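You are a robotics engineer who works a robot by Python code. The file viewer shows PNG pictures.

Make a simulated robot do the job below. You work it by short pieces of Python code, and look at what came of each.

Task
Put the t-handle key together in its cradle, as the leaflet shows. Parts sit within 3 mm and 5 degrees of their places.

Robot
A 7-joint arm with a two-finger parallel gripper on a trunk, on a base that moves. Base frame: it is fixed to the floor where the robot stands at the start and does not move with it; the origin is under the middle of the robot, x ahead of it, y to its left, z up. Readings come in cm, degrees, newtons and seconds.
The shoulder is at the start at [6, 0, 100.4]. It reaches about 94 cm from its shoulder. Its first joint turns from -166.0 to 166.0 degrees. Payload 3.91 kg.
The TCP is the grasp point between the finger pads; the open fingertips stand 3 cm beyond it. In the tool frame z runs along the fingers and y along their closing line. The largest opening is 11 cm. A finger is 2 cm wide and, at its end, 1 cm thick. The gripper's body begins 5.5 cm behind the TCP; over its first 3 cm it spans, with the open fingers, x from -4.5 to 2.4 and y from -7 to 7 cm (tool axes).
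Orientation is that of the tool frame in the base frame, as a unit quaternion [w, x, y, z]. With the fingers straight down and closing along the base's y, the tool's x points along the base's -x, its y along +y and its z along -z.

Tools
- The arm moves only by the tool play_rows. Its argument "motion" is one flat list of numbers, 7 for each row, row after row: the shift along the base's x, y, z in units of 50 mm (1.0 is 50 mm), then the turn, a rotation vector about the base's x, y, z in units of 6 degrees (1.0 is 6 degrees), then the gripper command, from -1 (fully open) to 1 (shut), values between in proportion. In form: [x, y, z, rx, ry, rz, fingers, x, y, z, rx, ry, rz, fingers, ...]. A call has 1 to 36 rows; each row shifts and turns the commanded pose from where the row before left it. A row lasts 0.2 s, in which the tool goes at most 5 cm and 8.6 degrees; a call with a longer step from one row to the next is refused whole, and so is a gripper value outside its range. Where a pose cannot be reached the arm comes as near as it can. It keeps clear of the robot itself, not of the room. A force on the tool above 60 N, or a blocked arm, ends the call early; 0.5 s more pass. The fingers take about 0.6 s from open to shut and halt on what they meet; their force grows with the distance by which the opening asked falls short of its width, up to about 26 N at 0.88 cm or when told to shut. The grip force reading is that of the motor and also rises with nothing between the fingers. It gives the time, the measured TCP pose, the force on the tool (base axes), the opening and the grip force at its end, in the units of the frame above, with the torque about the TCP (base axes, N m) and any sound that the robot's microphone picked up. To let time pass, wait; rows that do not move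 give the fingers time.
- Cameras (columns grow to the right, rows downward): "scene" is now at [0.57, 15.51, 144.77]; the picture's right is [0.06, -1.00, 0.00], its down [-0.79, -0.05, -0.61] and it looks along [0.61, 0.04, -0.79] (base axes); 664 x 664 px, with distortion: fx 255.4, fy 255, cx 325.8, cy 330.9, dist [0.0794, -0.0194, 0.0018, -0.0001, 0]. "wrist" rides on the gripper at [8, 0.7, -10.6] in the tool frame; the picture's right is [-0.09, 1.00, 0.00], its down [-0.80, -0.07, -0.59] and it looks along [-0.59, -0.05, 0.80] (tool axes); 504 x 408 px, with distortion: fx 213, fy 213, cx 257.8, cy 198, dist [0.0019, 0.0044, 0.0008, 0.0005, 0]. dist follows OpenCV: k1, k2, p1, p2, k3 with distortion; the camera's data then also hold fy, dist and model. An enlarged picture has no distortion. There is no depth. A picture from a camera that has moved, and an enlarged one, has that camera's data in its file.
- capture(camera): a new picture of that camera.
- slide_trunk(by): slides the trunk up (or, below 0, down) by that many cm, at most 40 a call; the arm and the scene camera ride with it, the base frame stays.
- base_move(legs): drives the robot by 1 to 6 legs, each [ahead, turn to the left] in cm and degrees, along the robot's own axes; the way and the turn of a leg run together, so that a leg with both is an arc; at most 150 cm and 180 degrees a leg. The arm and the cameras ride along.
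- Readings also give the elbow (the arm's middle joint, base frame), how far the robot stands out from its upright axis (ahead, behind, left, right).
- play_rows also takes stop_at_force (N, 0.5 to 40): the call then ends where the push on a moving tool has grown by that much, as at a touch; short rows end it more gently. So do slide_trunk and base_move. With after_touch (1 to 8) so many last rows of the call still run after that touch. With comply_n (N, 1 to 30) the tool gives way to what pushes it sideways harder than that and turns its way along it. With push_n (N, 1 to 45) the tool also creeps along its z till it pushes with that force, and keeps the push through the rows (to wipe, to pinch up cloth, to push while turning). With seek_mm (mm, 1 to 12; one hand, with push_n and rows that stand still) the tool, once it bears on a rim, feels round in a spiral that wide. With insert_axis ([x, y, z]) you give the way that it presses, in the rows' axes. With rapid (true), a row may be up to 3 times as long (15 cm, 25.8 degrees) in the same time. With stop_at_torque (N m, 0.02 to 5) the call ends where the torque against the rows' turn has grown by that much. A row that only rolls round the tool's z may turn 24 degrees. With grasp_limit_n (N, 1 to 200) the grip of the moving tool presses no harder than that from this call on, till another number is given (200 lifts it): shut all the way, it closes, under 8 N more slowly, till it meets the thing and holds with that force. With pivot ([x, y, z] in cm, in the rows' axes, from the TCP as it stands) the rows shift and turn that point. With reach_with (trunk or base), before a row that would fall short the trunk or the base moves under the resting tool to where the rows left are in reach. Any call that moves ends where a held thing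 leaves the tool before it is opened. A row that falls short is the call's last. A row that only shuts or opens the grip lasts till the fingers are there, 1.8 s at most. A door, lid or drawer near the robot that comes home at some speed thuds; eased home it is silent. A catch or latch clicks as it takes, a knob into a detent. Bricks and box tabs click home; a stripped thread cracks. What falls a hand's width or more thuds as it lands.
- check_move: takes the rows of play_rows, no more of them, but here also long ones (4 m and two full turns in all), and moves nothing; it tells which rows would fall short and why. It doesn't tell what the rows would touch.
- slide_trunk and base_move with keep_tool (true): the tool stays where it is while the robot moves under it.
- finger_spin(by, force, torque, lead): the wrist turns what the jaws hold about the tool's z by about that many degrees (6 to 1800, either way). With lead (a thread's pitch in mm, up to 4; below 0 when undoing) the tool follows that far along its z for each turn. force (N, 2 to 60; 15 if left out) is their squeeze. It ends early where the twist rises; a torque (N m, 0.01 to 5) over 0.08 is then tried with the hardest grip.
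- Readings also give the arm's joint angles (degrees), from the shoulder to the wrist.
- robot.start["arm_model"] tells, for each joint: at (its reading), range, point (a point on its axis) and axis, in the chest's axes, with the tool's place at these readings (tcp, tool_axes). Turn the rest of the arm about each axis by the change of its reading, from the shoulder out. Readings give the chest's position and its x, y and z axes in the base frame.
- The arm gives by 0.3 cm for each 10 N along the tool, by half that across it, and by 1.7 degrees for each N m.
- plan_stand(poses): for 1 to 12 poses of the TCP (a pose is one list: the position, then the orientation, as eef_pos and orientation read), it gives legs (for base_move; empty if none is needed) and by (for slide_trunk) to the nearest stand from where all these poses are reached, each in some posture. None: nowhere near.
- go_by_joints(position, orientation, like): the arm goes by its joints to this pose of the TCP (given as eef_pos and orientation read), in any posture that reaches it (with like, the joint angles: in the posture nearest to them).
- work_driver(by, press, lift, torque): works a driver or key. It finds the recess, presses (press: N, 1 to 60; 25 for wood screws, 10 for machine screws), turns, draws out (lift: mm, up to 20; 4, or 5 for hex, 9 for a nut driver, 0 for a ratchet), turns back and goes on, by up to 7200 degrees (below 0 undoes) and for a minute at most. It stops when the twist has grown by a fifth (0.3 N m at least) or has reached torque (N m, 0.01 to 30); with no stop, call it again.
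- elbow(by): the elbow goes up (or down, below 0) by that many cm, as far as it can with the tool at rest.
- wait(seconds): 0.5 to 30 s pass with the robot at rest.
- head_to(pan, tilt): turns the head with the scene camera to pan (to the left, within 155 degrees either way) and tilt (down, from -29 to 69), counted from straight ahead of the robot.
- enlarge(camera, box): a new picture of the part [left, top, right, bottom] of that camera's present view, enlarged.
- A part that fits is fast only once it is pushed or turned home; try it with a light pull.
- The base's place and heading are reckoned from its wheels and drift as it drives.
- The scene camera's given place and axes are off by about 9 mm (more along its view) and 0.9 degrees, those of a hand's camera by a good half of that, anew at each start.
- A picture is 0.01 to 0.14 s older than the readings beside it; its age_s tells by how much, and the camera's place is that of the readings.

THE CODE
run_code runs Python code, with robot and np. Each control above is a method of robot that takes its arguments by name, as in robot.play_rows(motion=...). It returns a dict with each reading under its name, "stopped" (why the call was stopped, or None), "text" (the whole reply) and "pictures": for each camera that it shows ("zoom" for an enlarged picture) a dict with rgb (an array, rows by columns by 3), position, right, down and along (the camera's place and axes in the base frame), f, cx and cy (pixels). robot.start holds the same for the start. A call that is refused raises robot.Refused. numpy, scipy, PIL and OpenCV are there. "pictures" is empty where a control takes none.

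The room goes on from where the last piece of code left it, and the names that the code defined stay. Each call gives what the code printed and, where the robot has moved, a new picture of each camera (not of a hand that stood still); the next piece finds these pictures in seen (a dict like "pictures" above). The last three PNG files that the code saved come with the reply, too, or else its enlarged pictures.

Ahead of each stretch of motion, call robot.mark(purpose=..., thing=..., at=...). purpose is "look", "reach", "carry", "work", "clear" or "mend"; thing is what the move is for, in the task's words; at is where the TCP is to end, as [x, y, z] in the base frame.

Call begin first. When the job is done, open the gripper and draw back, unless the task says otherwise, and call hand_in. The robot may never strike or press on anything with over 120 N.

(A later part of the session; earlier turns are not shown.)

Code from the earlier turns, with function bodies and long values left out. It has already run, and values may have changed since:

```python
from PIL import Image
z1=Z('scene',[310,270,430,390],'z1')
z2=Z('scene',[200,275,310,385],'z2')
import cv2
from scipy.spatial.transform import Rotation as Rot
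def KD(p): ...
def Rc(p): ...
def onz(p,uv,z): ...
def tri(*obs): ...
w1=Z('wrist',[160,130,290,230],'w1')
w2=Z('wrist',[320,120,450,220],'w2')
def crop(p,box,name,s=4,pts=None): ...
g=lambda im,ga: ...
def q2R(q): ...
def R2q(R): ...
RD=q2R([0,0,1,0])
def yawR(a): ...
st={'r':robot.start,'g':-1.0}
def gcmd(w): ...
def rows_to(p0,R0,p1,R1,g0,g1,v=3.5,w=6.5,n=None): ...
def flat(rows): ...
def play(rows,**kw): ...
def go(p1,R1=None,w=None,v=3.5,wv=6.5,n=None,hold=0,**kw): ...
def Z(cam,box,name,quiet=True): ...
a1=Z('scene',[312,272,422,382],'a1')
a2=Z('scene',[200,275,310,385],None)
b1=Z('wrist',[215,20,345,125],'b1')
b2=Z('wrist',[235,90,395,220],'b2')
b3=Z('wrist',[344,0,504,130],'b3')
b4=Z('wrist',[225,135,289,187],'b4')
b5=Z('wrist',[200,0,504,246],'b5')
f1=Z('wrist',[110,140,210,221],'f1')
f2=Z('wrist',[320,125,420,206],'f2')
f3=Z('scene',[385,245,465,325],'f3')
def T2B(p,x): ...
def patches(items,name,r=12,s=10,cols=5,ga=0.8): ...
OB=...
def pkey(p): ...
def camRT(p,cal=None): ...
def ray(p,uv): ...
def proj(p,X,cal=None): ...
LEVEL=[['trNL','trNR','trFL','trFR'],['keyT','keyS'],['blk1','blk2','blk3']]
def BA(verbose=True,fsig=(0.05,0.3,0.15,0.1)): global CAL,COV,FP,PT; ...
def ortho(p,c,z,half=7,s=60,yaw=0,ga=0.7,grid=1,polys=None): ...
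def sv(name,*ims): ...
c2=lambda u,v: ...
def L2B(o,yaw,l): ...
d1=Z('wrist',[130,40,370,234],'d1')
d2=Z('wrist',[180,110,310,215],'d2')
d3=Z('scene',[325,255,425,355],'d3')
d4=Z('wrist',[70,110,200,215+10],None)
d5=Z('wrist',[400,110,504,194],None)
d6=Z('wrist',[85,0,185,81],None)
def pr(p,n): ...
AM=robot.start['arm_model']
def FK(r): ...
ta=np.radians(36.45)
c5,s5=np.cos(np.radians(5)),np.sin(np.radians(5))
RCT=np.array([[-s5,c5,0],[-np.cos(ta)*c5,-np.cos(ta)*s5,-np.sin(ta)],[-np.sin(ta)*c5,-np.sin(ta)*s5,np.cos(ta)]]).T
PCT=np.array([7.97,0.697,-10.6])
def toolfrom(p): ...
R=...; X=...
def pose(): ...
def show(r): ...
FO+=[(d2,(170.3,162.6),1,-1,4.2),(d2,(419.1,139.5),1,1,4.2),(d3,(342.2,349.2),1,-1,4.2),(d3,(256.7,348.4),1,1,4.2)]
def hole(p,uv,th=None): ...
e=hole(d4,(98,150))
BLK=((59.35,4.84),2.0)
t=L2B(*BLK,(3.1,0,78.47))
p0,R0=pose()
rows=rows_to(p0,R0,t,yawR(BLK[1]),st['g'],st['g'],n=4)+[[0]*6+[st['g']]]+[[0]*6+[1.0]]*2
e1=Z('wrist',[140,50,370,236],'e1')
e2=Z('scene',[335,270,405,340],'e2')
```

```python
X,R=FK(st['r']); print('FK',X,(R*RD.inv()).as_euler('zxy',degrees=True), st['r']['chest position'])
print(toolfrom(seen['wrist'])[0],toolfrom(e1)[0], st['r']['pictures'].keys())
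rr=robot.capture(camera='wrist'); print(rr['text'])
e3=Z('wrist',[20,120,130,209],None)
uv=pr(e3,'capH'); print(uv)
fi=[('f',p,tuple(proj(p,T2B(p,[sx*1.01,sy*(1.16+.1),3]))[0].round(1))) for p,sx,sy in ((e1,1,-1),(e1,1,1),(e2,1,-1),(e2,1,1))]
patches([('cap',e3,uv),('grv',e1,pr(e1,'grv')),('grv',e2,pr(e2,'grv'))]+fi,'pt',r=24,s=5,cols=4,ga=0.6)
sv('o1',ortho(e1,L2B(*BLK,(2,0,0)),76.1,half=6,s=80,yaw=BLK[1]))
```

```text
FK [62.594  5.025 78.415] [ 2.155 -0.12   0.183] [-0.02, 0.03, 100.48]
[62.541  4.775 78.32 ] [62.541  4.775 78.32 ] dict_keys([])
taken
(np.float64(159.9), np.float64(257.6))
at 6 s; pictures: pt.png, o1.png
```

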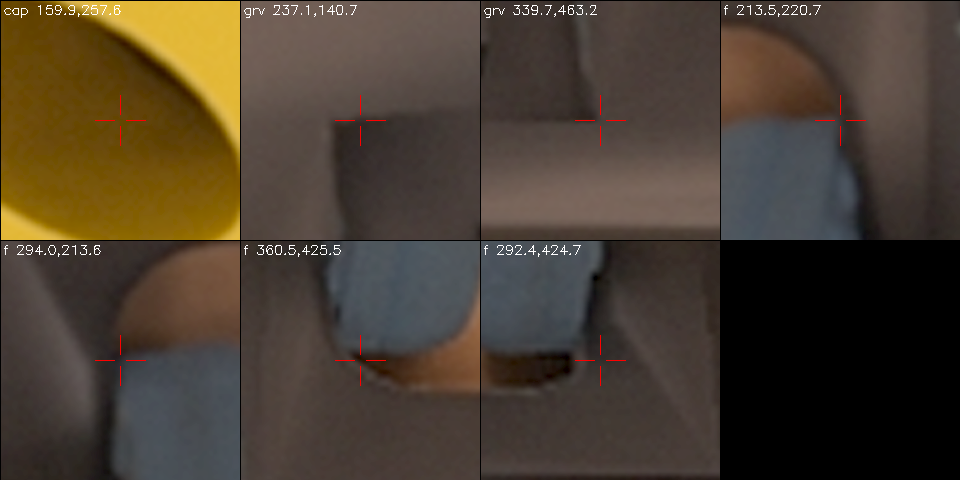

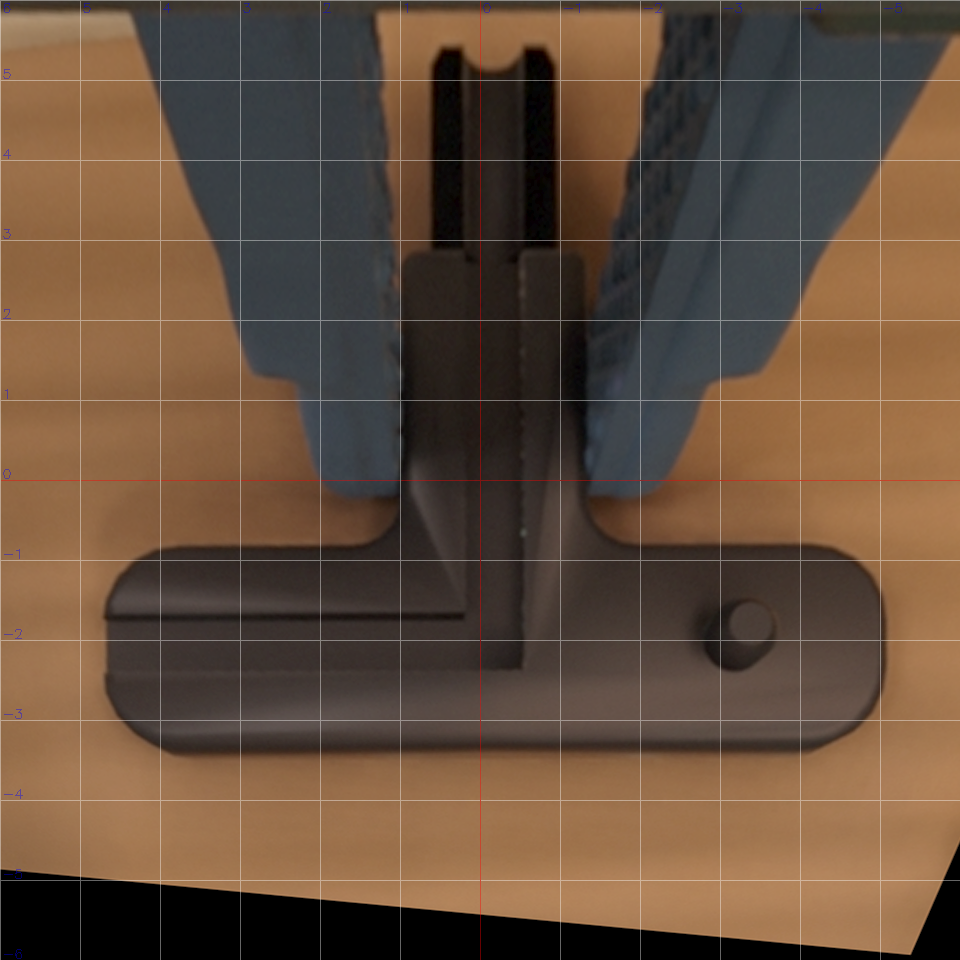

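```python
def fuse(r,p):
    Xf,Rf=FK({'joint angles':r['joint angles'],'chest position':np.array(r['chest position'])-[0,0,0.06]}); Xc,Rcm=toolfrom(p)
    X=0.6*Xf+0.2*Xc+0.2*np.array(r['eef_pos'])
    R=Rot.concatenate([Rf,Rcm,q2R(r['orientation'])]).mean(weights=[0.6,0.2,0.2])
    return X,R
def setpose(p,X,R):
    p['tcp'],p['Rt']=X,R
    if p['cam']=='wrist':
        M=R.as_matrix()@RCT; p['position']=X+R.apply(PCT); p['right'],p['down'],p['along']=M.T
ch=[-0.03,0.03,100.48]
hist=[(robot.start,w1,(w1,w2,z1,z2)),
({'joint angles':[13.0,26.4,7.4,103.3,-4.2,50.7,-3.7],'chest position':ch,'eef_pos':[55.08,-6.19,93.02],'orientation':[-0.001,0,1,0]},b1,(a1,a2,b1,b2,b3,b4,b5,f1,f2,f3)),
({'joint angles':[-0.6,44.9,6.7,90.8,-7.0,44.5,8.3],'chest position':ch,'eef_pos':[62.51,5.1,81.96],'orientation':[0.003,-0.018,1,-0.001]},d1,(d1,d2,d3,d4,d5,d6)),
(st['r'],e1,(e1,e2,e3))]
for r_,src,ps in hist:
    X,R=fuse(r_,src); print(FK(r_)[0],X,(R*RD.inv()).as_rotvec(degrees=True))
    for p in ps: setpose(p,X,R)
st['pose']=(X,R)
def show(r):
    st['r']=r
    p=robot.capture(camera='wrist')['pictures']['wrist']
    st['pose']=fuse(r,p); X,R=st['pose']
    print({k:r.get(k) for k in ('stopped','time_s','eef_pos','force','wrist_torque','grip_width','finger_force','joint angles','chest position')})
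    print('  fused',X,'FK',FK(r)[0],'rot',(R*RD.inv()).as_euler('zxy',degrees=True),[l for l in r['text'].split('\n') if l.split(':')[0] not in robot.start and not l.startswith('joints allow')])
def Z(cam,box,name):
    p=dict(robot.enlarge(camera=cam,box=box)['pictures']['zoom']); p['cam']=cam; setpose(p,*pose())
    if name: Image.fromarray(p['rgb']).save(name+'.png')
    return p
OB['capH'].append((e3,hole(e3,(158,257))[0]))
FO+=[(e2,(357,424.2),1,-1,2.32),(e2,(288.6,422.8),1,1,2.32)]
BA()
```

```text
[ 34.139  20.448 100.789] [ 34.124  20.47  100.743] [-0.045 -0.003 -0.013]
[55.121 -6.207 93.038] [55.113 -6.221 92.996] [ 0.038  0.118 -0.002]
[62.467  5.084 82.014] [62.458  5.094 81.977] [-0.136 -0.26   2.032]
[62.594  5.025 78.415] [62.587  4.974 78.317] [-0.099  0.187  2.071]
cost 12.335099281689178 scene [-0.269  0.058  1.653  0.087 -0.4    0.357] [0.187 0.196 0.237 0.128 0.138 0.111] 
wrist [ 0.068  0.884  0.566 -0.044 -0.118  0.365] [0.038 0.103 0.151 0.137 0.109 0.114] 
fing [ 0.015  0.088 -0.    -0.007] [0.05  0.032 0.143 0.021]
trNL [44.218 20.599 74.77 ] [0.096 0.057 0.179]
trNR [ 48.764 -10.995  74.771] [0.093 0.067 0.179]
trFL [65.938 23.747 74.769] [0.107 0.082 0.178]
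trFR [70.512 -7.875 74.77 ] [0.109 0.063 0.178]
capH [61.348 -6.932 78.147] [0.088 0.046 0.173]
keyT [49.465  4.694 76.659] [0.085 0.042 0.177]
keyS [54.252 19.029 76.663] [0.093 0.055 0.177]
grv [59.059  4.488 76.069] [0.089 0.039 0.184]
blk1 [47.593  7.599 76.011] [0.085 0.044 0.176]
blk2 [50.506  8.021 76.011] [0.086 0.043 0.176]
blk3 [52.954 16.871 76.003] [0.092 0.052 0.176]
('wrist', np.float64(26.15), np.float64(21.18), np.float64(111.34)) [-0.016  0.002  0.002  0.011  0.016 -0.018]
('wrist', np.float64(47.16), np.float64(-5.53), np.float64(103.61)) [-0.007  0.003 -0.01   0.001 -0.001 -0.028]
('wrist', np.float64(54.42), np.float64(5.53), np.float64(92.54)) [ 0.01   0.017 -0.004  0.004  0.005  0.041]
('wrist', np.float64(54.63), np.float64(5.4), np.float64(88.94)) [-0.009  0.002 -0.006  0.004  0.006 -0.004]
[('fing', 'w', [0.4, 2.3]), ('fing', 'w', [-0.8, 2.3])]
at 6 s; pictures: none, as the robot has not moved
```

```python
from math import comb
def bez_rows(P,R0,R1,g0,g1,v=4.0,w=7.5,rwin=(0.05,0.95),gwin=(0.1,0.9),nmin=3):
    P=np.array(P,float); k=len(P)-1; t=np.linspace(0,1,400)[:,None]
    C=sum(comb(k,i)*(1-t)**(k-i)*t**i*P[i] for i in range(k+1))
    s=np.r_[0,np.cumsum(np.linalg.norm(np.diff(C,axis=0),axis=1))]; L=s[-1]; s/=L
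    rv=(R1*R0.inv()).as_rotvec(degrees=True)
    for n in range(nmin,37):
        wt=np.minimum(1,np.minimum(np.arange(1,n+1),np.arange(n,0,-1))/3.); u=np.r_[0,np.cumsum(wt)/wt.sum()]
        X=np.stack([np.interp(u,s,C[:,i]) for i in range(3)],1)
        a=np.clip((u-rwin[0])/(rwin[1]-rwin[0]),0,1); gg=np.clip((u-gwin[0])/(gwin[1]-gwin[0]),0,1)
        if np.linalg.norm(np.diff(X,axis=0),axis=1).max()<=v and np.diff(a).max()*np.linalg.norm(rv)<=w: break
    return [list(dx/5)+list(rv*da/6)+[g0+(g1-g0)*q] for dx,da,q in zip(np.diff(X,axis=0),np.diff(a),gg[1:])]
UP=np.array([0,0,1.])
CR=((52.76,43.46),-85.0)
t=L2B(*CR,(3.15,0,83.9)); p0,R0=pose()
rows=bez_rows([p0,p0+10*UP,t+4*UP,t],R0,yawR(CR[1]),1,1,rwin=(0.08,0.95))
print(len(rows),robot.check_move(motion=flat(rows))['text'])
robot.mark(purpose='carry',thing='black handle half',at=[t[0],t[1],81.3])
r=play(rows)
g1=Z('wrist',[130,35,380,237],'g1')
g2=Z('scene',[205,265,305,365],'g2')
```

```text
16 every row is in reach
{'stopped': None, 'time_s': 10.0, 'eef_pos': [53.02, 40.24, 83.96], 'force': [0.1, 0.2, 0.2], 'wrist_torque': [-0.02, -0.04, -0.01], 'grip_width': 2.32, 'finger_force': 26.9, 'joint angles': [-48.3, 50.0, -12.8, 77.1, 12.0, 53.8, 117.7], 'chest position': [-0.02, 0.05, 100.48]}
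  fused [52.984 40.279 84.04 ] FK [52.931 40.292 84.13 ] rot [-84.823   0.159  -0.411] []
at 10 s; pictures: scene, wrist, g1.png, g2.png
```

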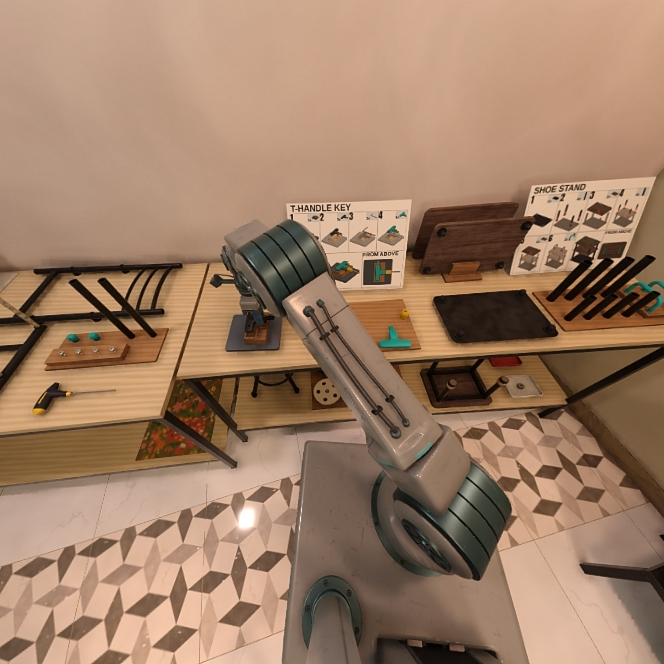

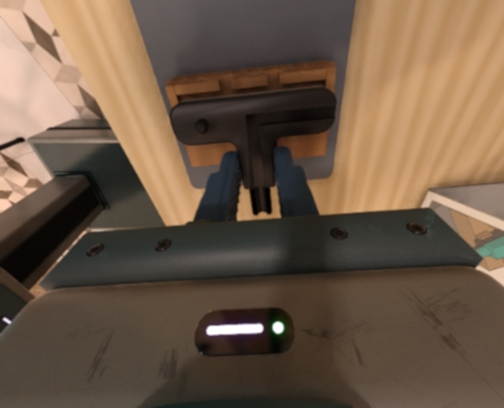

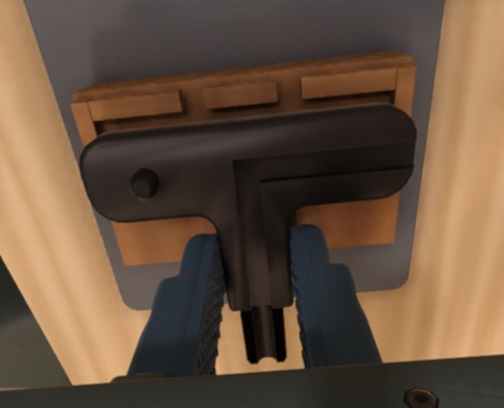

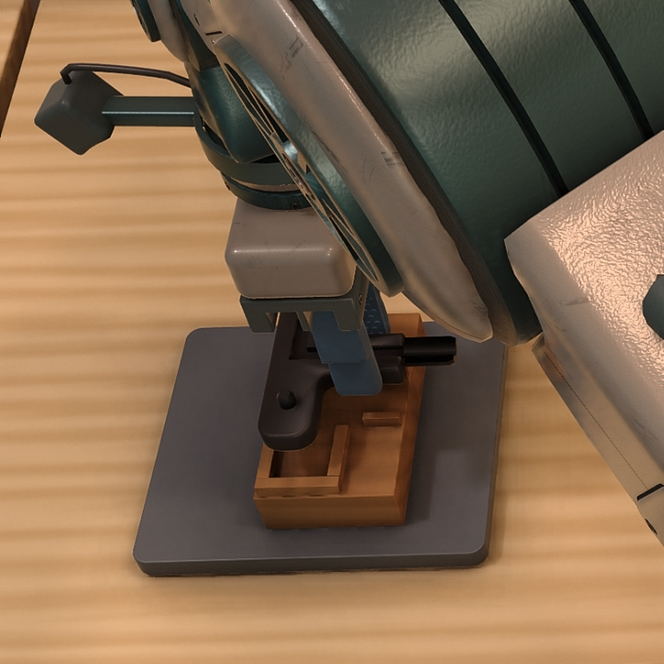

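```python
g3=Z('wrist',[155,65,285,170],None); g4=Z('wrist',[225,50,365,163],None); g5=Z('wrist',[215,140,315,221],None)
cp={'inN':(-1.36,-5.085,78.35),'inF':(-1.36,5.085,78.35),'outN':(-1.96,-5.69,78.35),'outF':(-1.96,5.69,78.35),'frN':(4.5,-5.75,77.75),'frF':(4.5,5.75,77.75),'midN':(-1.36,-1.22,78.35),'wF':(-1.36,2.02,78.35)}
it=[]
for n,l in cp.items():
    X=L2B(*CR,l)
    for p in (a2,g3 if l[1]<0 else g4): it.append((n,p,tuple(proj(p,X)[0].round(1))))
zt=pose()[0][2]-3+0.7
G=onz(g1,(234,160),zt)
it+=[('grv2',p,tuple(proj(p,G)[0].round(1))) for p in (g2,g4)]
it+=[('f',g2,tuple(proj(g2,T2B(g2,[sx*1.0,-(1.16+.1),3]))[0].round(1))) for sx in (1,-1)]
patches(it,'pt',r=15,s=8,cols=6,ga=0.7)
```

```text
at 10 s; pictures: pt.png
```

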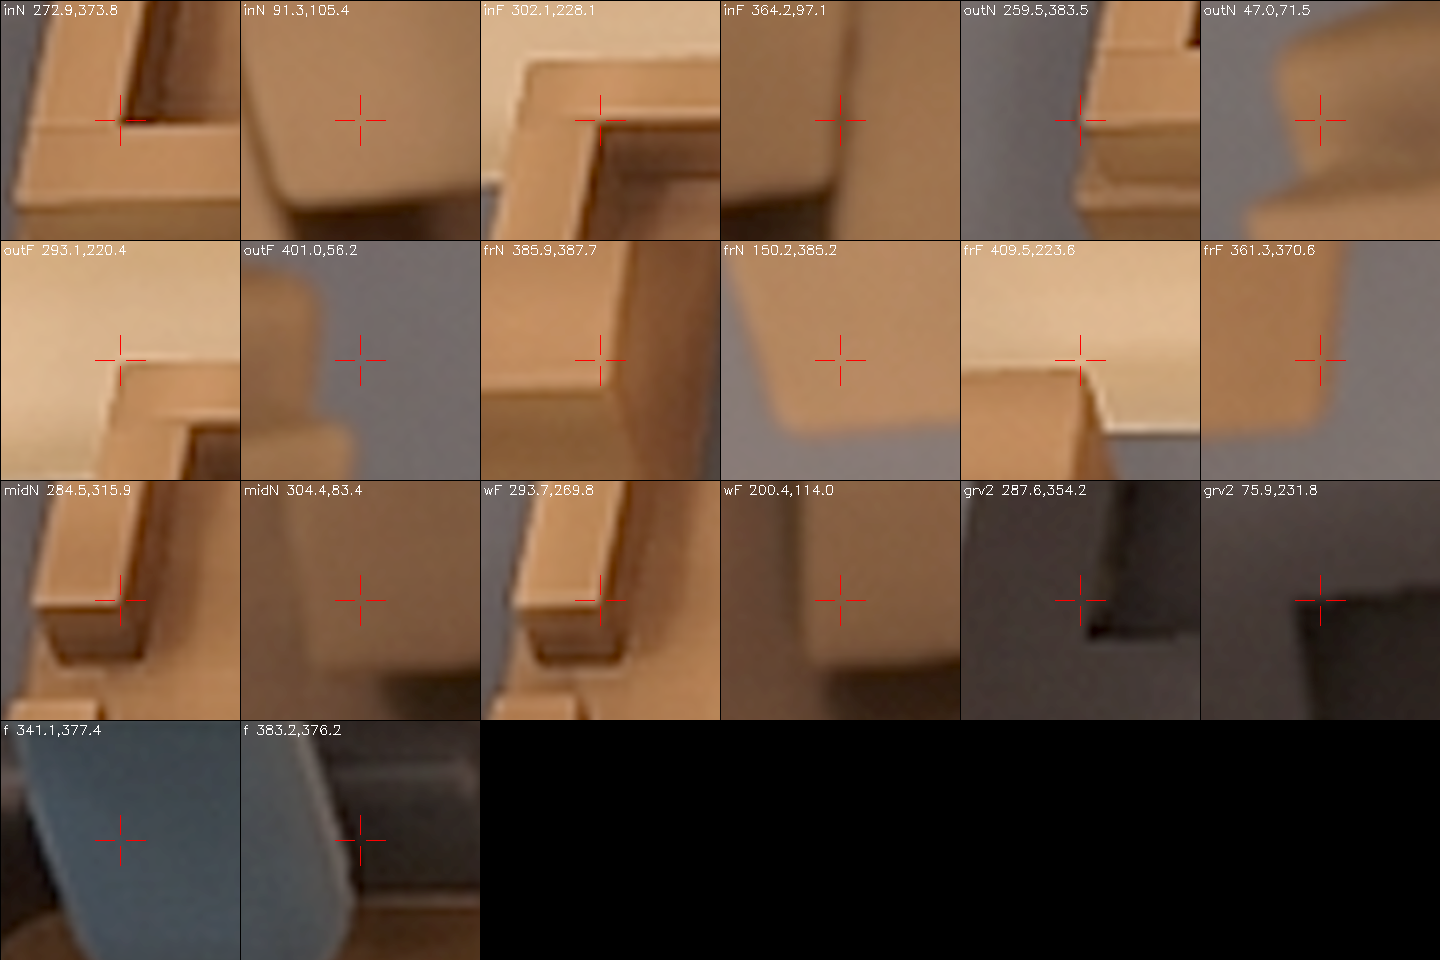

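```python
OB.update({
'inN':[(a2,(272.9,374.4)),(g3,(82.3,116.6))],
'inF':[(a2,(302,228.3)),(g4,(363.6,105.9))],
'outN':[(a2,(259.9,384.4)),(g3,(37.4,83))],
'outF':[(a2,(293.1,220.9)),(g4,(400.4,64.2))],
'frN':[(a2,(387.2,391.2)),(g3,(143.4,394.6))],
'frF':[(a2,(410,224.7)),(g4,(361.9,379.1))],
'midN':[(a2,(284.3,316.5)),(g3,(298.4,93))],
'wF':[(a2,(293.6,270.3)),(g4,(196.4,122.5))],
'grv2':[(g2,(288.4,359.2)),(g4,(72.4,231.9))],
'grv1':[(e2,(338.9,463.4)),(e1,(231.3,141.1))]})
LEVEL+=[['inN','inF','outN','outF','midN','wF'],['frN','frF']]
BA()
def B2L(o,yaw,X):
    a=np.radians(yaw); d=np.array(X[:2])-o[:2]; return np.array([d[0]*np.cos(a)+d[1]*np.sin(a),-d[0]*np.sin(a)+d[1]*np.cos(a),X[2]])
d=PT['inF']+PT['outF']+PT['frF']-PT['inN']-PT['outN']-PT['frN']; yw=np.degrees(np.arctan2(d[1],d[0]))-90
o=L2B((PT['inF']+PT['inN'])/2,yw,(1.36,0,0)); CR=(o[:2],yw); print(CR)
for n in list(cp)+['grv2']: print(n,B2L(*CR,PT[n]))
sv('o1',ortho(g1,L2B(*CR,(2,0,0)),PT['grv2'][2],half=6,s=80,yaw=CR[1]))
sv('o2',ortho(a2,L2B(*CR,(2,0,0)),PT['inN'][2],half=6,s=80,yaw=CR[1]))
```

```text
cost 14.69771435623352 scene [-0.262  0.07   1.745  0.133 -0.396  0.452] [0.166 0.188 0.192 0.117 0.113 0.086] 
wrist [ 0.075  0.885  0.625 -0.08  -0.158  0.42 ] [0.035 0.102 0.146 0.129 0.097 0.099] 
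fing [-0.003  0.072 -0.006 -0.011] [0.047 0.03  0.144 0.021]
trNL [44.302 20.602 74.746] [0.08  0.048 0.173]
trNR [ 48.798 -10.979  74.747] [0.089 0.061 0.173]
trFL [66.022 23.722 74.746] [0.081 0.062 0.173]
trFR [70.55  -7.894 74.746] [0.097 0.06  0.173]
capH [61.39  -6.942 78.11 ] [0.077 0.043 0.168]
keyT [49.523  4.694 76.637] [0.074 0.039 0.172]
keyS [54.33  19.018 76.642] [0.076 0.044 0.173]
grv [59.116  4.481 76.042] [0.076 0.037 0.18 ]
blk1 [47.657  7.601 75.989] [0.074 0.04  0.171]
blk2 [50.57   8.019 75.99 ] [0.074 0.039 0.172]
blk3 [53.03  16.863 75.981] [0.076 0.043 0.172]
inN [47.456 44.223 78.619] [0.062 0.073 0.173]
inF [57.592 45.115 78.616] [0.065 0.073 0.175]
outN [46.801 44.759 78.616] [0.063 0.074 0.173]
outF [58.133 45.77  78.614] [0.067 0.075 0.175]
frN [47.249 38.312 77.882] [0.06  0.067 0.172]
frF [58.815 39.324 77.89 ] [0.066 0.066 0.173]
midN [51.309 44.576 78.615] [0.058 0.072 0.174]
wF [54.521 44.859 78.615] [0.06  0.072 0.174]
grv2 [52.283 43.704 81.599] [0.056 0.069 0.176]
grv1 [59.11   4.508 76.03 ] [0.083 0.037 0.185]
('wrist', np.float64(26.15), np.float64(21.18), np.float64(111.34)) [-0.005  0.01   0.004  0.025 -0.003 -0.01 ]
('wrist', np.float64(47.16), np.float64(-5.53), np.float64(103.61)) [-0.012  0.005 -0.006  0.012  0.004 -0.042]
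('wrist', np.float64(52.88), np.float64(48.25), np.float64(94.66)) [-0.027  0.006 -0.025  0.017  0.034 -0.004]
('wrist', np.float64(54.42), np.float64(5.53), np.float64(92.54)) [ 0.021  0.011  0.002  0.006 -0.006  0.028]
('wrist', np.float64(54.63), np.float64(5.4), np.float64(88.94)) [-0.001  0.002  0.004 -0.001 -0.001 -0.001]
[('fing', 'w', [0.4, 2.5]), ('fing', 'w', [-0.3, 1.7]), ('fing', 'w', [1.9, -2.1]), ('fing', 's', [-1.8, 0.2])]
(array([52.643, 43.315]), np.float64(-84.95798194076166))
inN [-1.361 -5.088 78.619]
inF [-1.359  5.088 78.616]
outN [-1.952 -5.693 78.616]
outF [-1.963  5.684 78.614]
frN [ 4.509 -5.813 77.882]
frF [ 4.518  5.797 77.89 ]
midN [-1.374 -1.219 78.615]
wF [-1.374  2.006 78.615]
grv2 [-0.419 -0.324 81.599]
at 10 s; pictures: o1.png, o2.png
```

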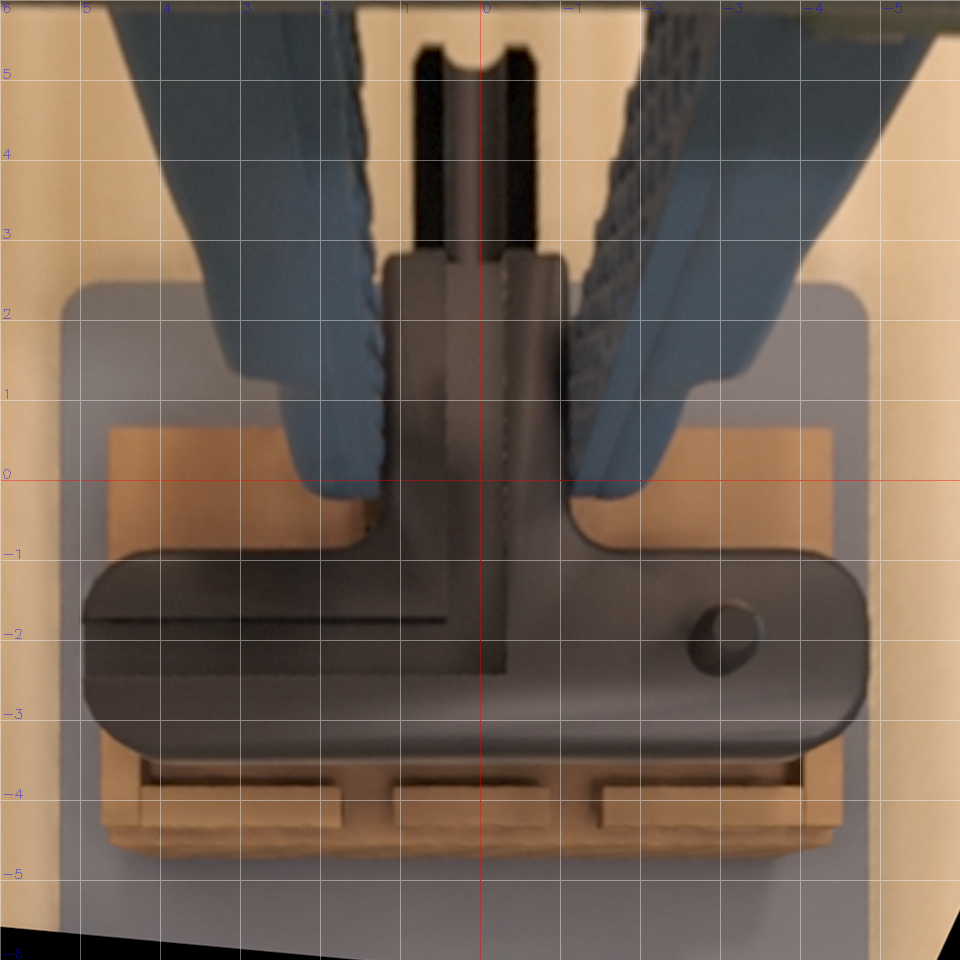

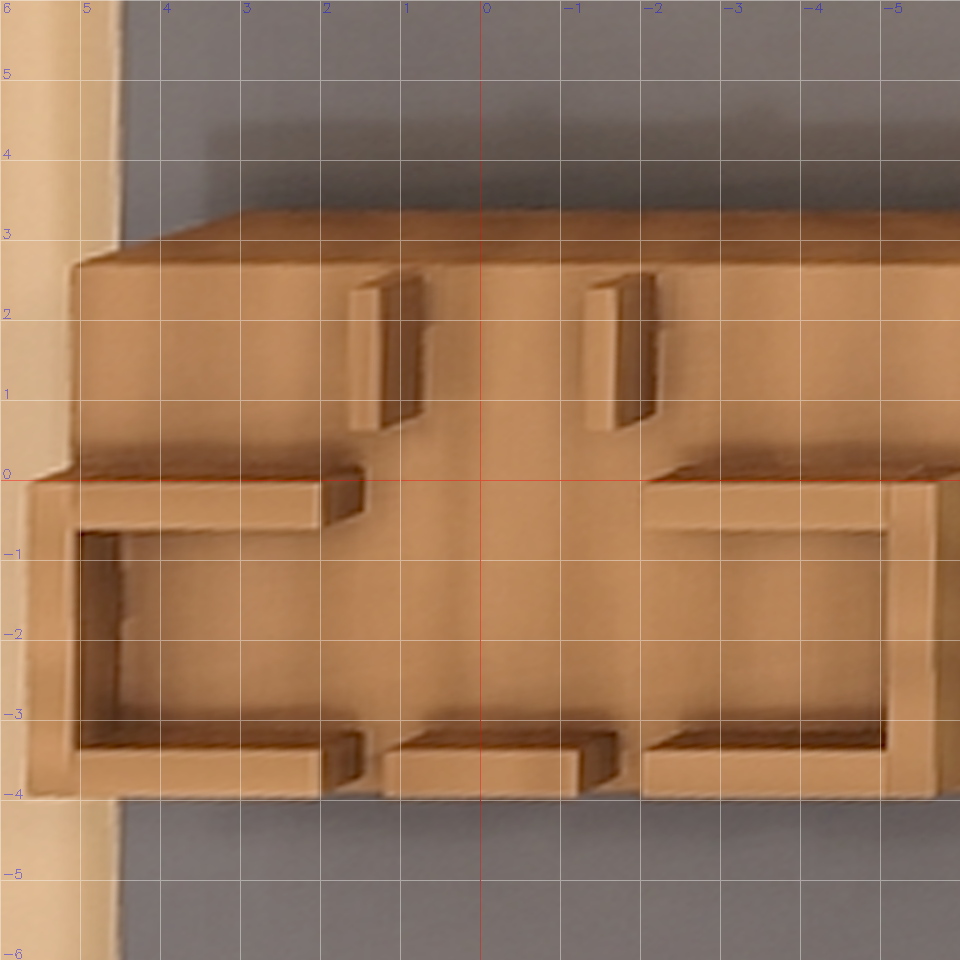

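```python
def Ld(l): return L2B((0,0),CR[1],l)
p0,R0=pose()
R1=Rot.from_rotvec([0,0.3,-0.1],degrees=True)*R0
rows=rows_to(p0,R0,p0+Ld((0.07,-0.035,-1.2)),R1,1,1,n=3)
rows+=[[0,0,-0.2/5,0,0,0,1]]*3+[[0,0,-0.15/5,0,0,0,1]]*5
r=play(rows,stop_at_force=4)
h1=Z('wrist',[130,50,380,252],'h1')
h2=Z('scene',[230,295,295,360],'h2')
```

```text
{'stopped': "stopped in row 8: the force on the tool changed by as much as was asked; the commanded pose now lies on the row's line, as far along as the tool got", 'time_s': 12.1, 'eef_pos': [53.1, 40.19, 82.25], 'force': [0.2, 0.0, 0.7], 'wrist_torque': [0.08, -0.03, 0.02], 'grip_width': 2.32, 'finger_force': 26.1, 'joint angles': [-47.8, 51.8, -12.4, 76.9, 12.5, 52.6, 117.3], 'chest position': [-0.03, 0.04, 100.48]}
  fused [53.04  40.191 82.231] FK [53.037 40.19  82.265] rot [-84.853   0.158   0.096] ["stopped in row 8: the force on the tool changed by as much as was asked; the commanded pose now lies on the row's line, as far along as the tool got"]
at 12 s; pictures: scene, wrist, h1.png, h2.png
```

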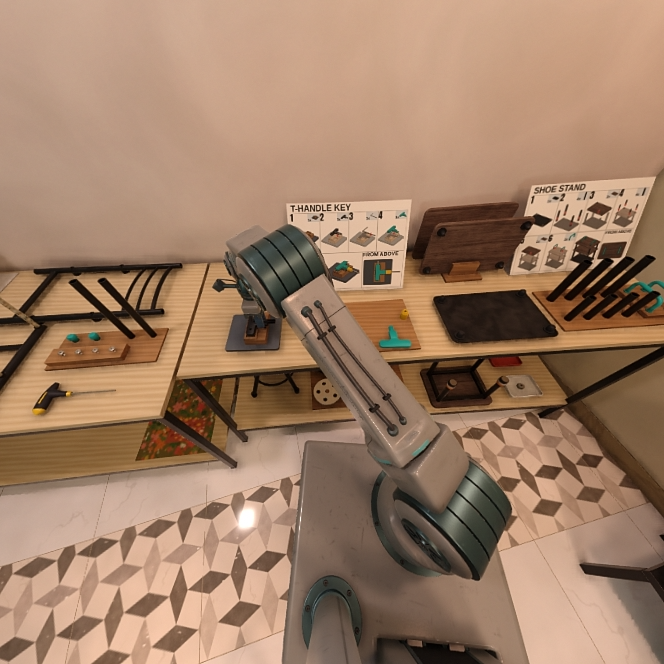

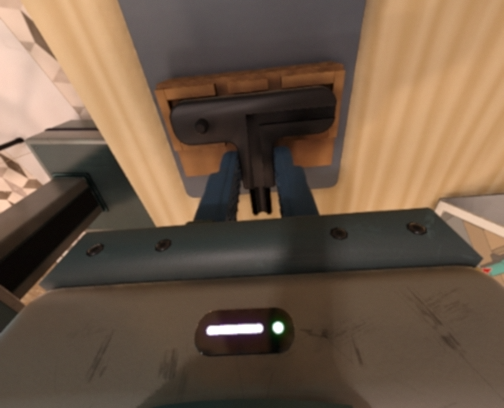

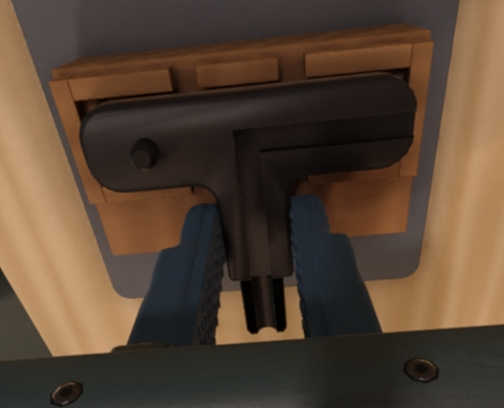

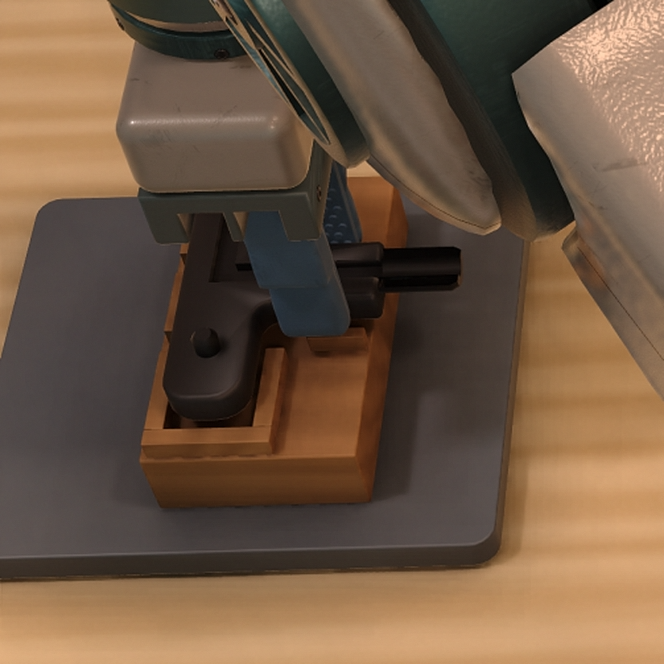

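```python
zt=PT['grv2'][2]-1.81
sv('o1',ortho(h1,L2B(*CR,(2,0,0)),zt,half=6,s=65,yaw=CR[1]),ortho(h1,L2B(*CR,(2,0,0)),78.615,half=6,s=65,yaw=CR[1]))
sv('o2',ortho(h2,L2B(*CR,(2,0,0)),zt,half=6,s=65,yaw=CR[1]),ortho(h2,L2B(*CR,(2,0,0)),78.615,half=6,s=65,yaw=CR[1]))
crop(g(h2['rgb'],0.65),[130,230,410,480],'c1',4)
```

```text
at 12 s; pictures: o1.png, o2.png, c1.png
```

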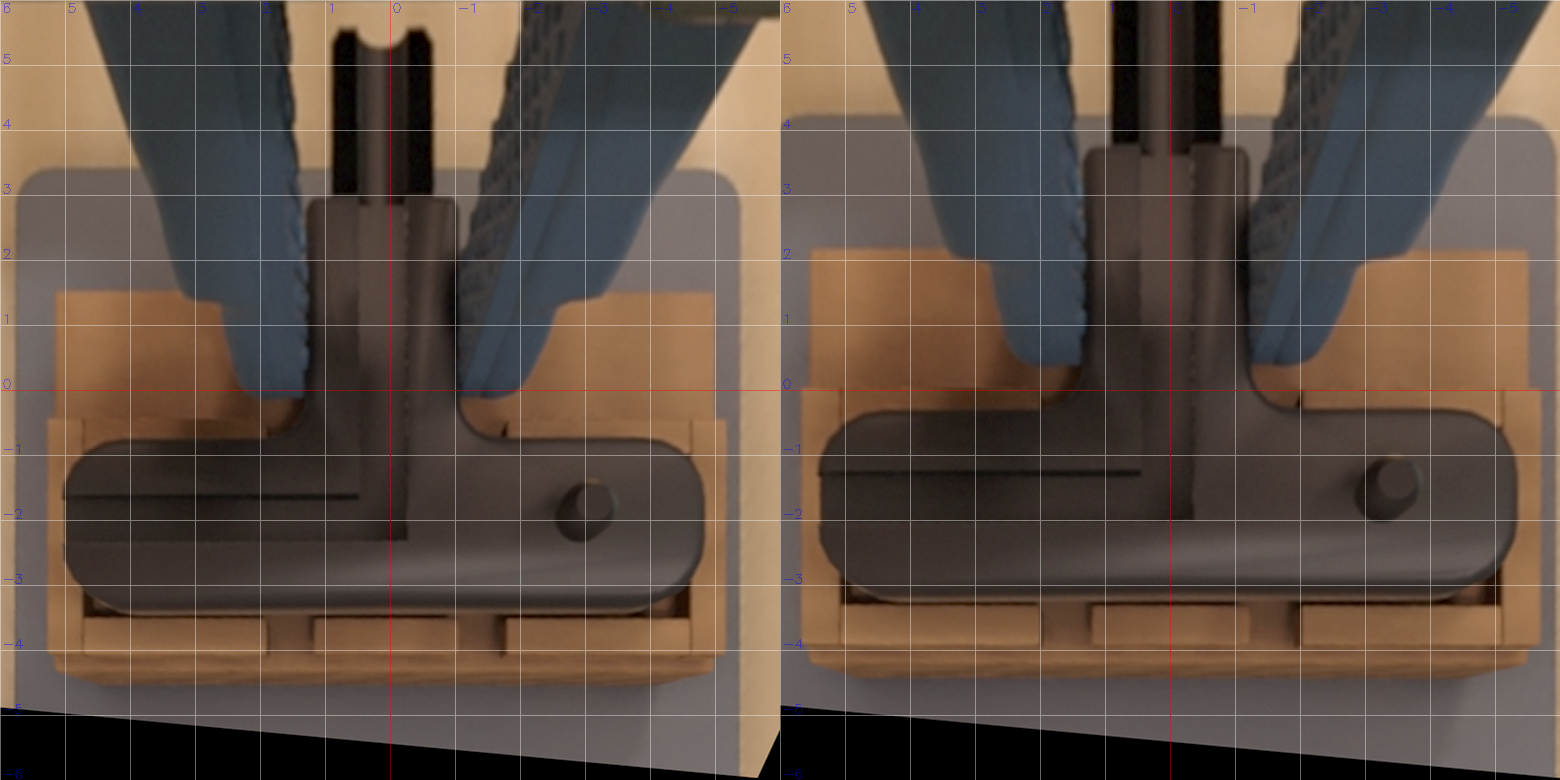

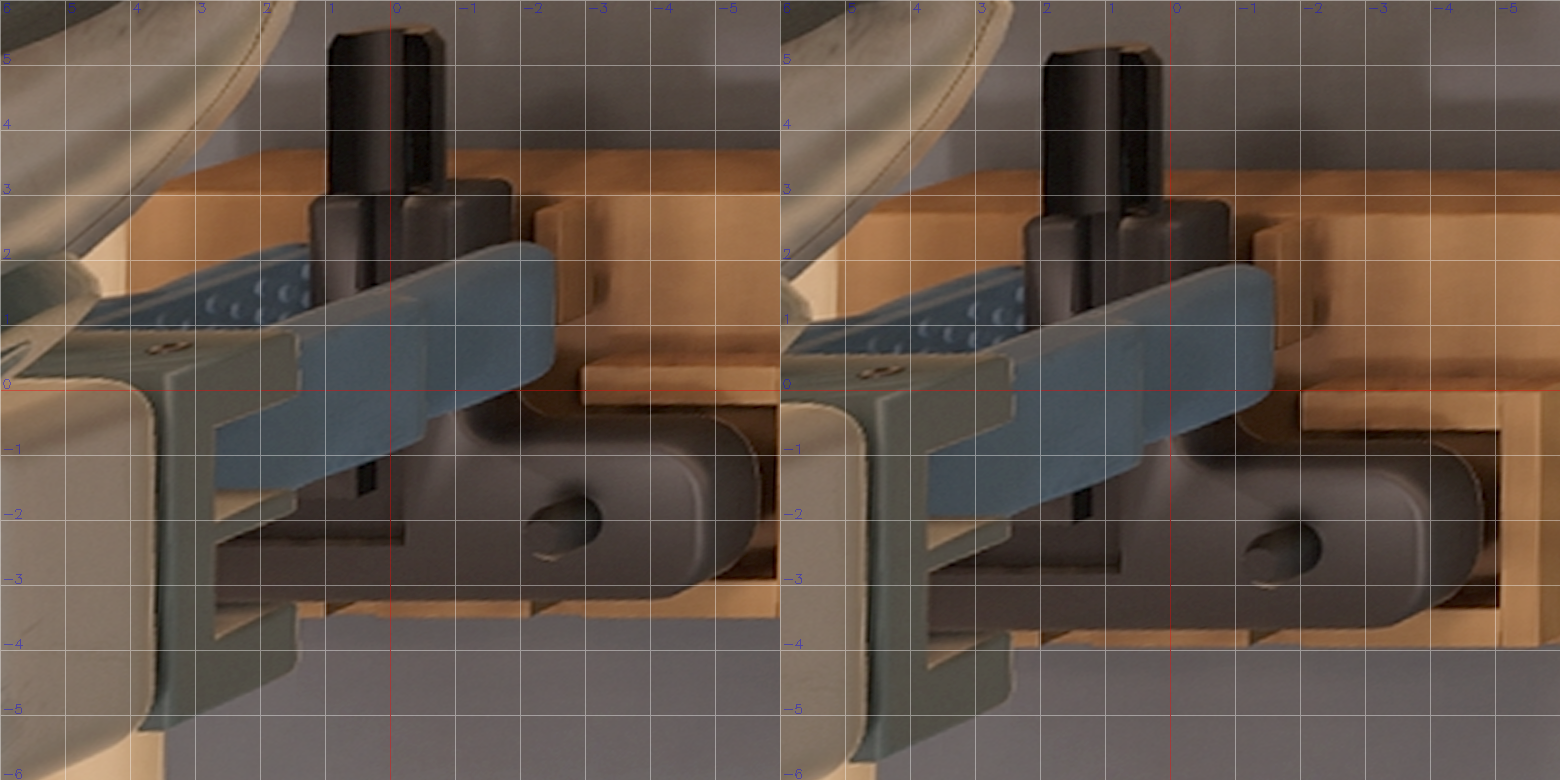

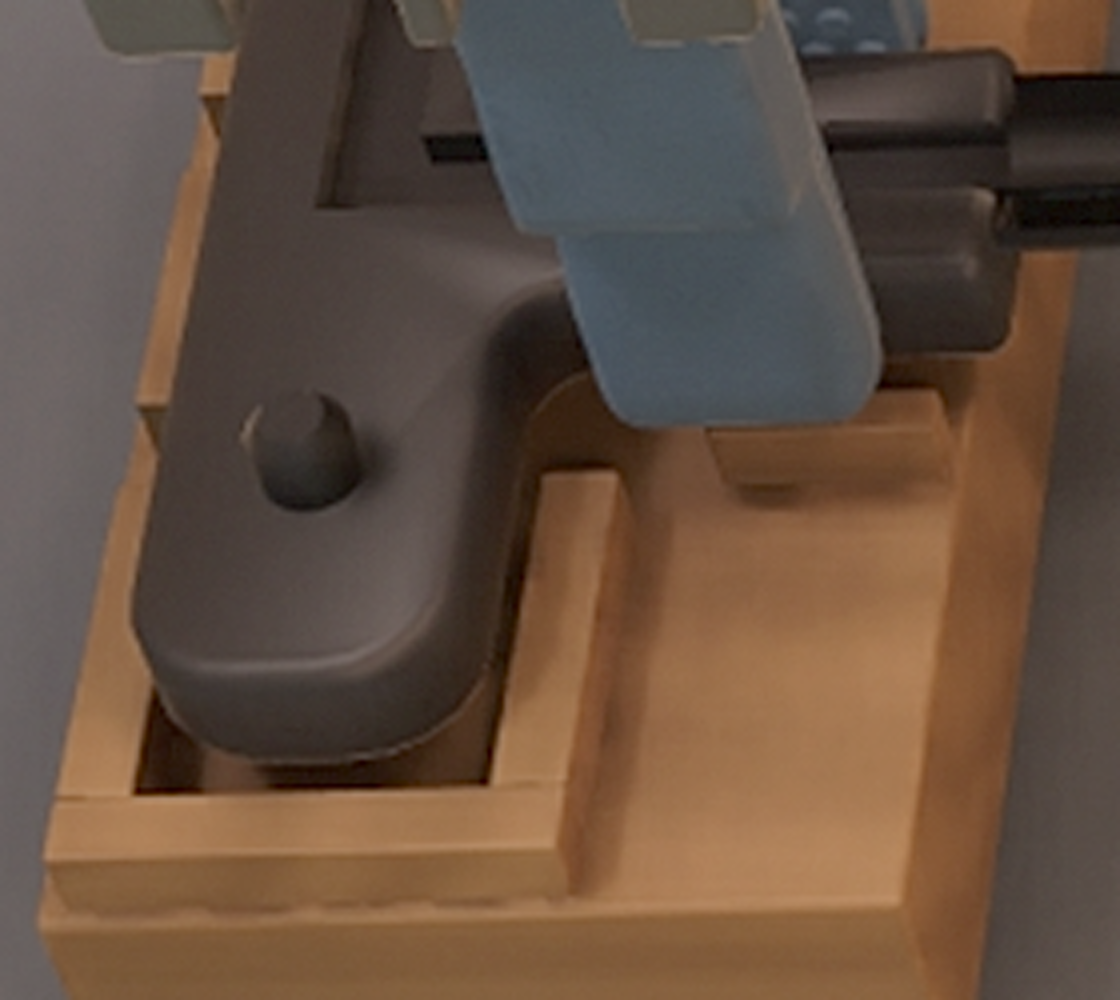

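```python
rows=[list(Ld((0.03,-0.125,0.03))/5)+[0,0,0,1]]+[[0,0,-0.04/5,0,0,0,1]]+[[0,0,-0.12/5,0,0,0,1]]*7
r=play(rows,stop_at_force=4)
h1=Z('wrist',[130,50,380,252],'h1')
h2=Z('scene',[230,295,295,360],'h2')
```

```text
{'stopped': "stopped in row 9: the force on the tool changed by as much as was asked; the commanded pose now lies on the row's line, as far along as the tool got", 'time_s': 14.6, 'eef_pos': [52.89, 40.24, 81.64], 'force': [-0.2, 0.8, 1.0], 'wrist_torque': [-0.03, 0.02, 0.02], 'grip_width': 2.33, 'finger_force': 26.3, 'joint angles': [-47.9, 52.1, -12.4, 77.2, 12.5, 52.1, 117.3], 'chest position': [-0.03, 0.04, 100.48]}
  fused [52.912 40.178 81.712] FK [52.914 40.145 81.791] rot [-84.827   0.045   0.092] ["stopped in row 9: the force on the tool changed by as much as was asked; the commanded pose now lies on the row's line, as far along as the tool got"]
at 15 s; pictures: scene, wrist, h1.png, h2.png
```

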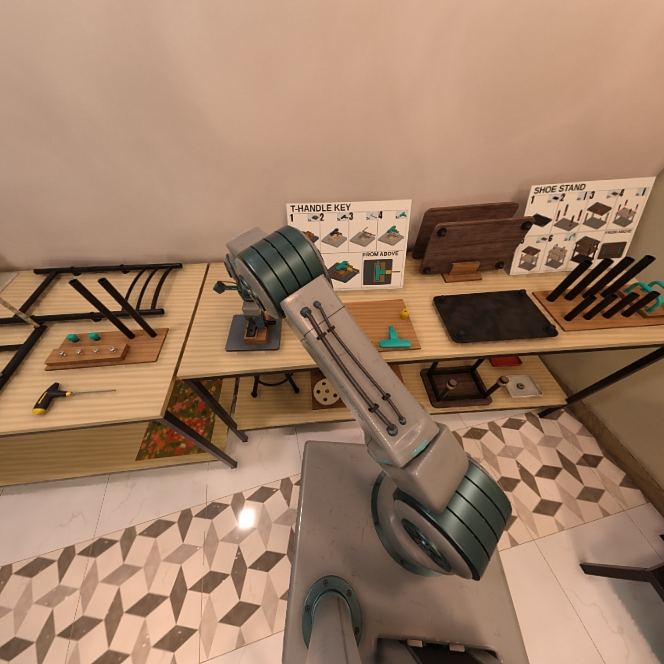

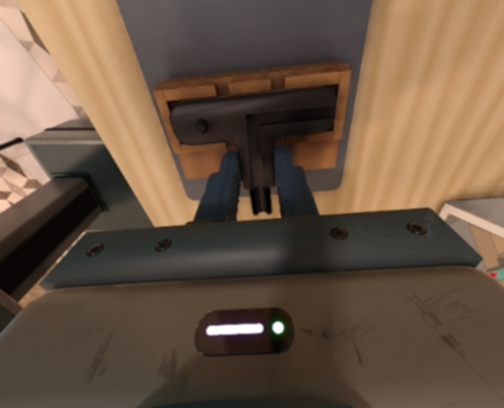

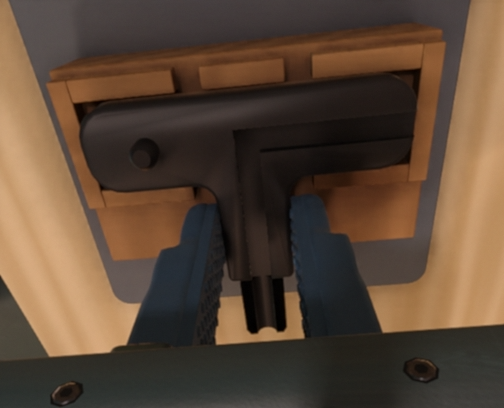

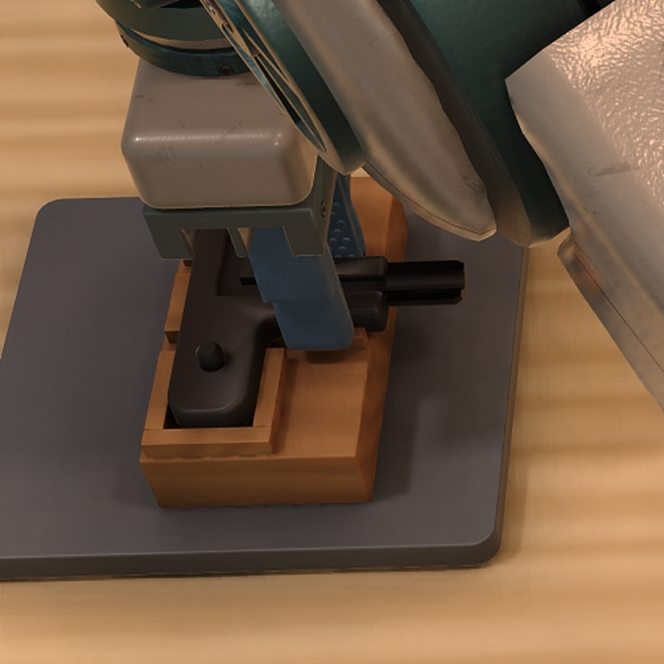

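```python
A_=PT['keyT']; B_=onz(a1,(104,433.5),76.64); print(A_,B_)
ky=np.degrees(np.arctan2(*(A_-B_)[[1,0]])); u=(A_-B_)/np.linalg.norm(A_-B_)
ko=A_+u*((PT['keyS']-A_)@u); KEY=(ko[:2],ky); print(KEY,[B2L(*KEY,PT[n]) for n in ('keyT','keyS','blk1','blk2')])
p0,R0=pose(); go_=gcmd(3.6)
robot.mark(purpose='clear',thing='black handle half',at=list(p0+0.1*UP))
r=play([[0,0,0.05/5,0,0,0,go_],[0,0,0.03/5,0,0,0,go_]])
assert r['grip_width']>3
t=L2B(*KEY,(8.75,0,81.6)); p0,R0=pose()
robot.mark(purpose='reach',thing='hex key',at=[t[0],t[1],79.15])
rows=bez_rows([p0,p0+8*UP,t+7*UP,t],R0,yawR(KEY[1]),go_,gcmd(2.2),rwin=(0.15,0.95),gwin=(0.3,0.9))
r=play(rows)
k1=Z('wrist',[115,0,395,227],'k1')
k2=Z('scene',[315,300,385,370],'k2')
k3=Z('scene',[230,295,295,360],'k3')
```

```text
[49.523  4.694 76.637] [47.562 18.238 76.64 ]
(array([47.59 , 18.042]), np.float64(-81.75944423170324)) [array([13.487,  0.   , 76.637]), array([ 0.   ,  6.811, 76.642]), array([10.343, -1.43 , 75.989]), array([10.346,  1.512, 75.99 ])]
{'stopped': None, 'time_s': 15.1, 'eef_pos': [52.97, 40.16, 81.71], 'force': [-0.3, -0.4, 0.0], 'wrist_torque': [0.01, 0.01, 0.02], 'grip_width': 3.62, 'finger_force': 0.1, 'joint angles': [-47.9, 52.0, -12.4, 77.4, 12.5, 52.0, 117.2], 'chest position': [-0.03, 0.04, 100.48]}
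  fused [52.883 40.077 81.717] FK [52.873 40.087 81.795] rot [-84.791   0.029   0.086] []
{'stopped': None, 'time_s': 17.8, 'eef_pos': [48.8, 9.58, 81.72], 'force': [-0.5, -0.1, -0.5], 'wrist_torque': [-0.01, 0.01, 0.01], 'grip_width': 2.21, 'finger_force': 0.1, 'joint angles': [-23.2, 32.4, -12.8, 118.4, 13.3, 30.4, 83.0], 'chest position': [-0.05, 0.03, 100.48]}
  fused [48.858  9.587 81.757] FK [48.857  9.577 81.823] rot [-82.15   -0.095  -0.12 ] []
at 18 s; pictures: scene, wrist, k1.png, k2.png, k3.png
```

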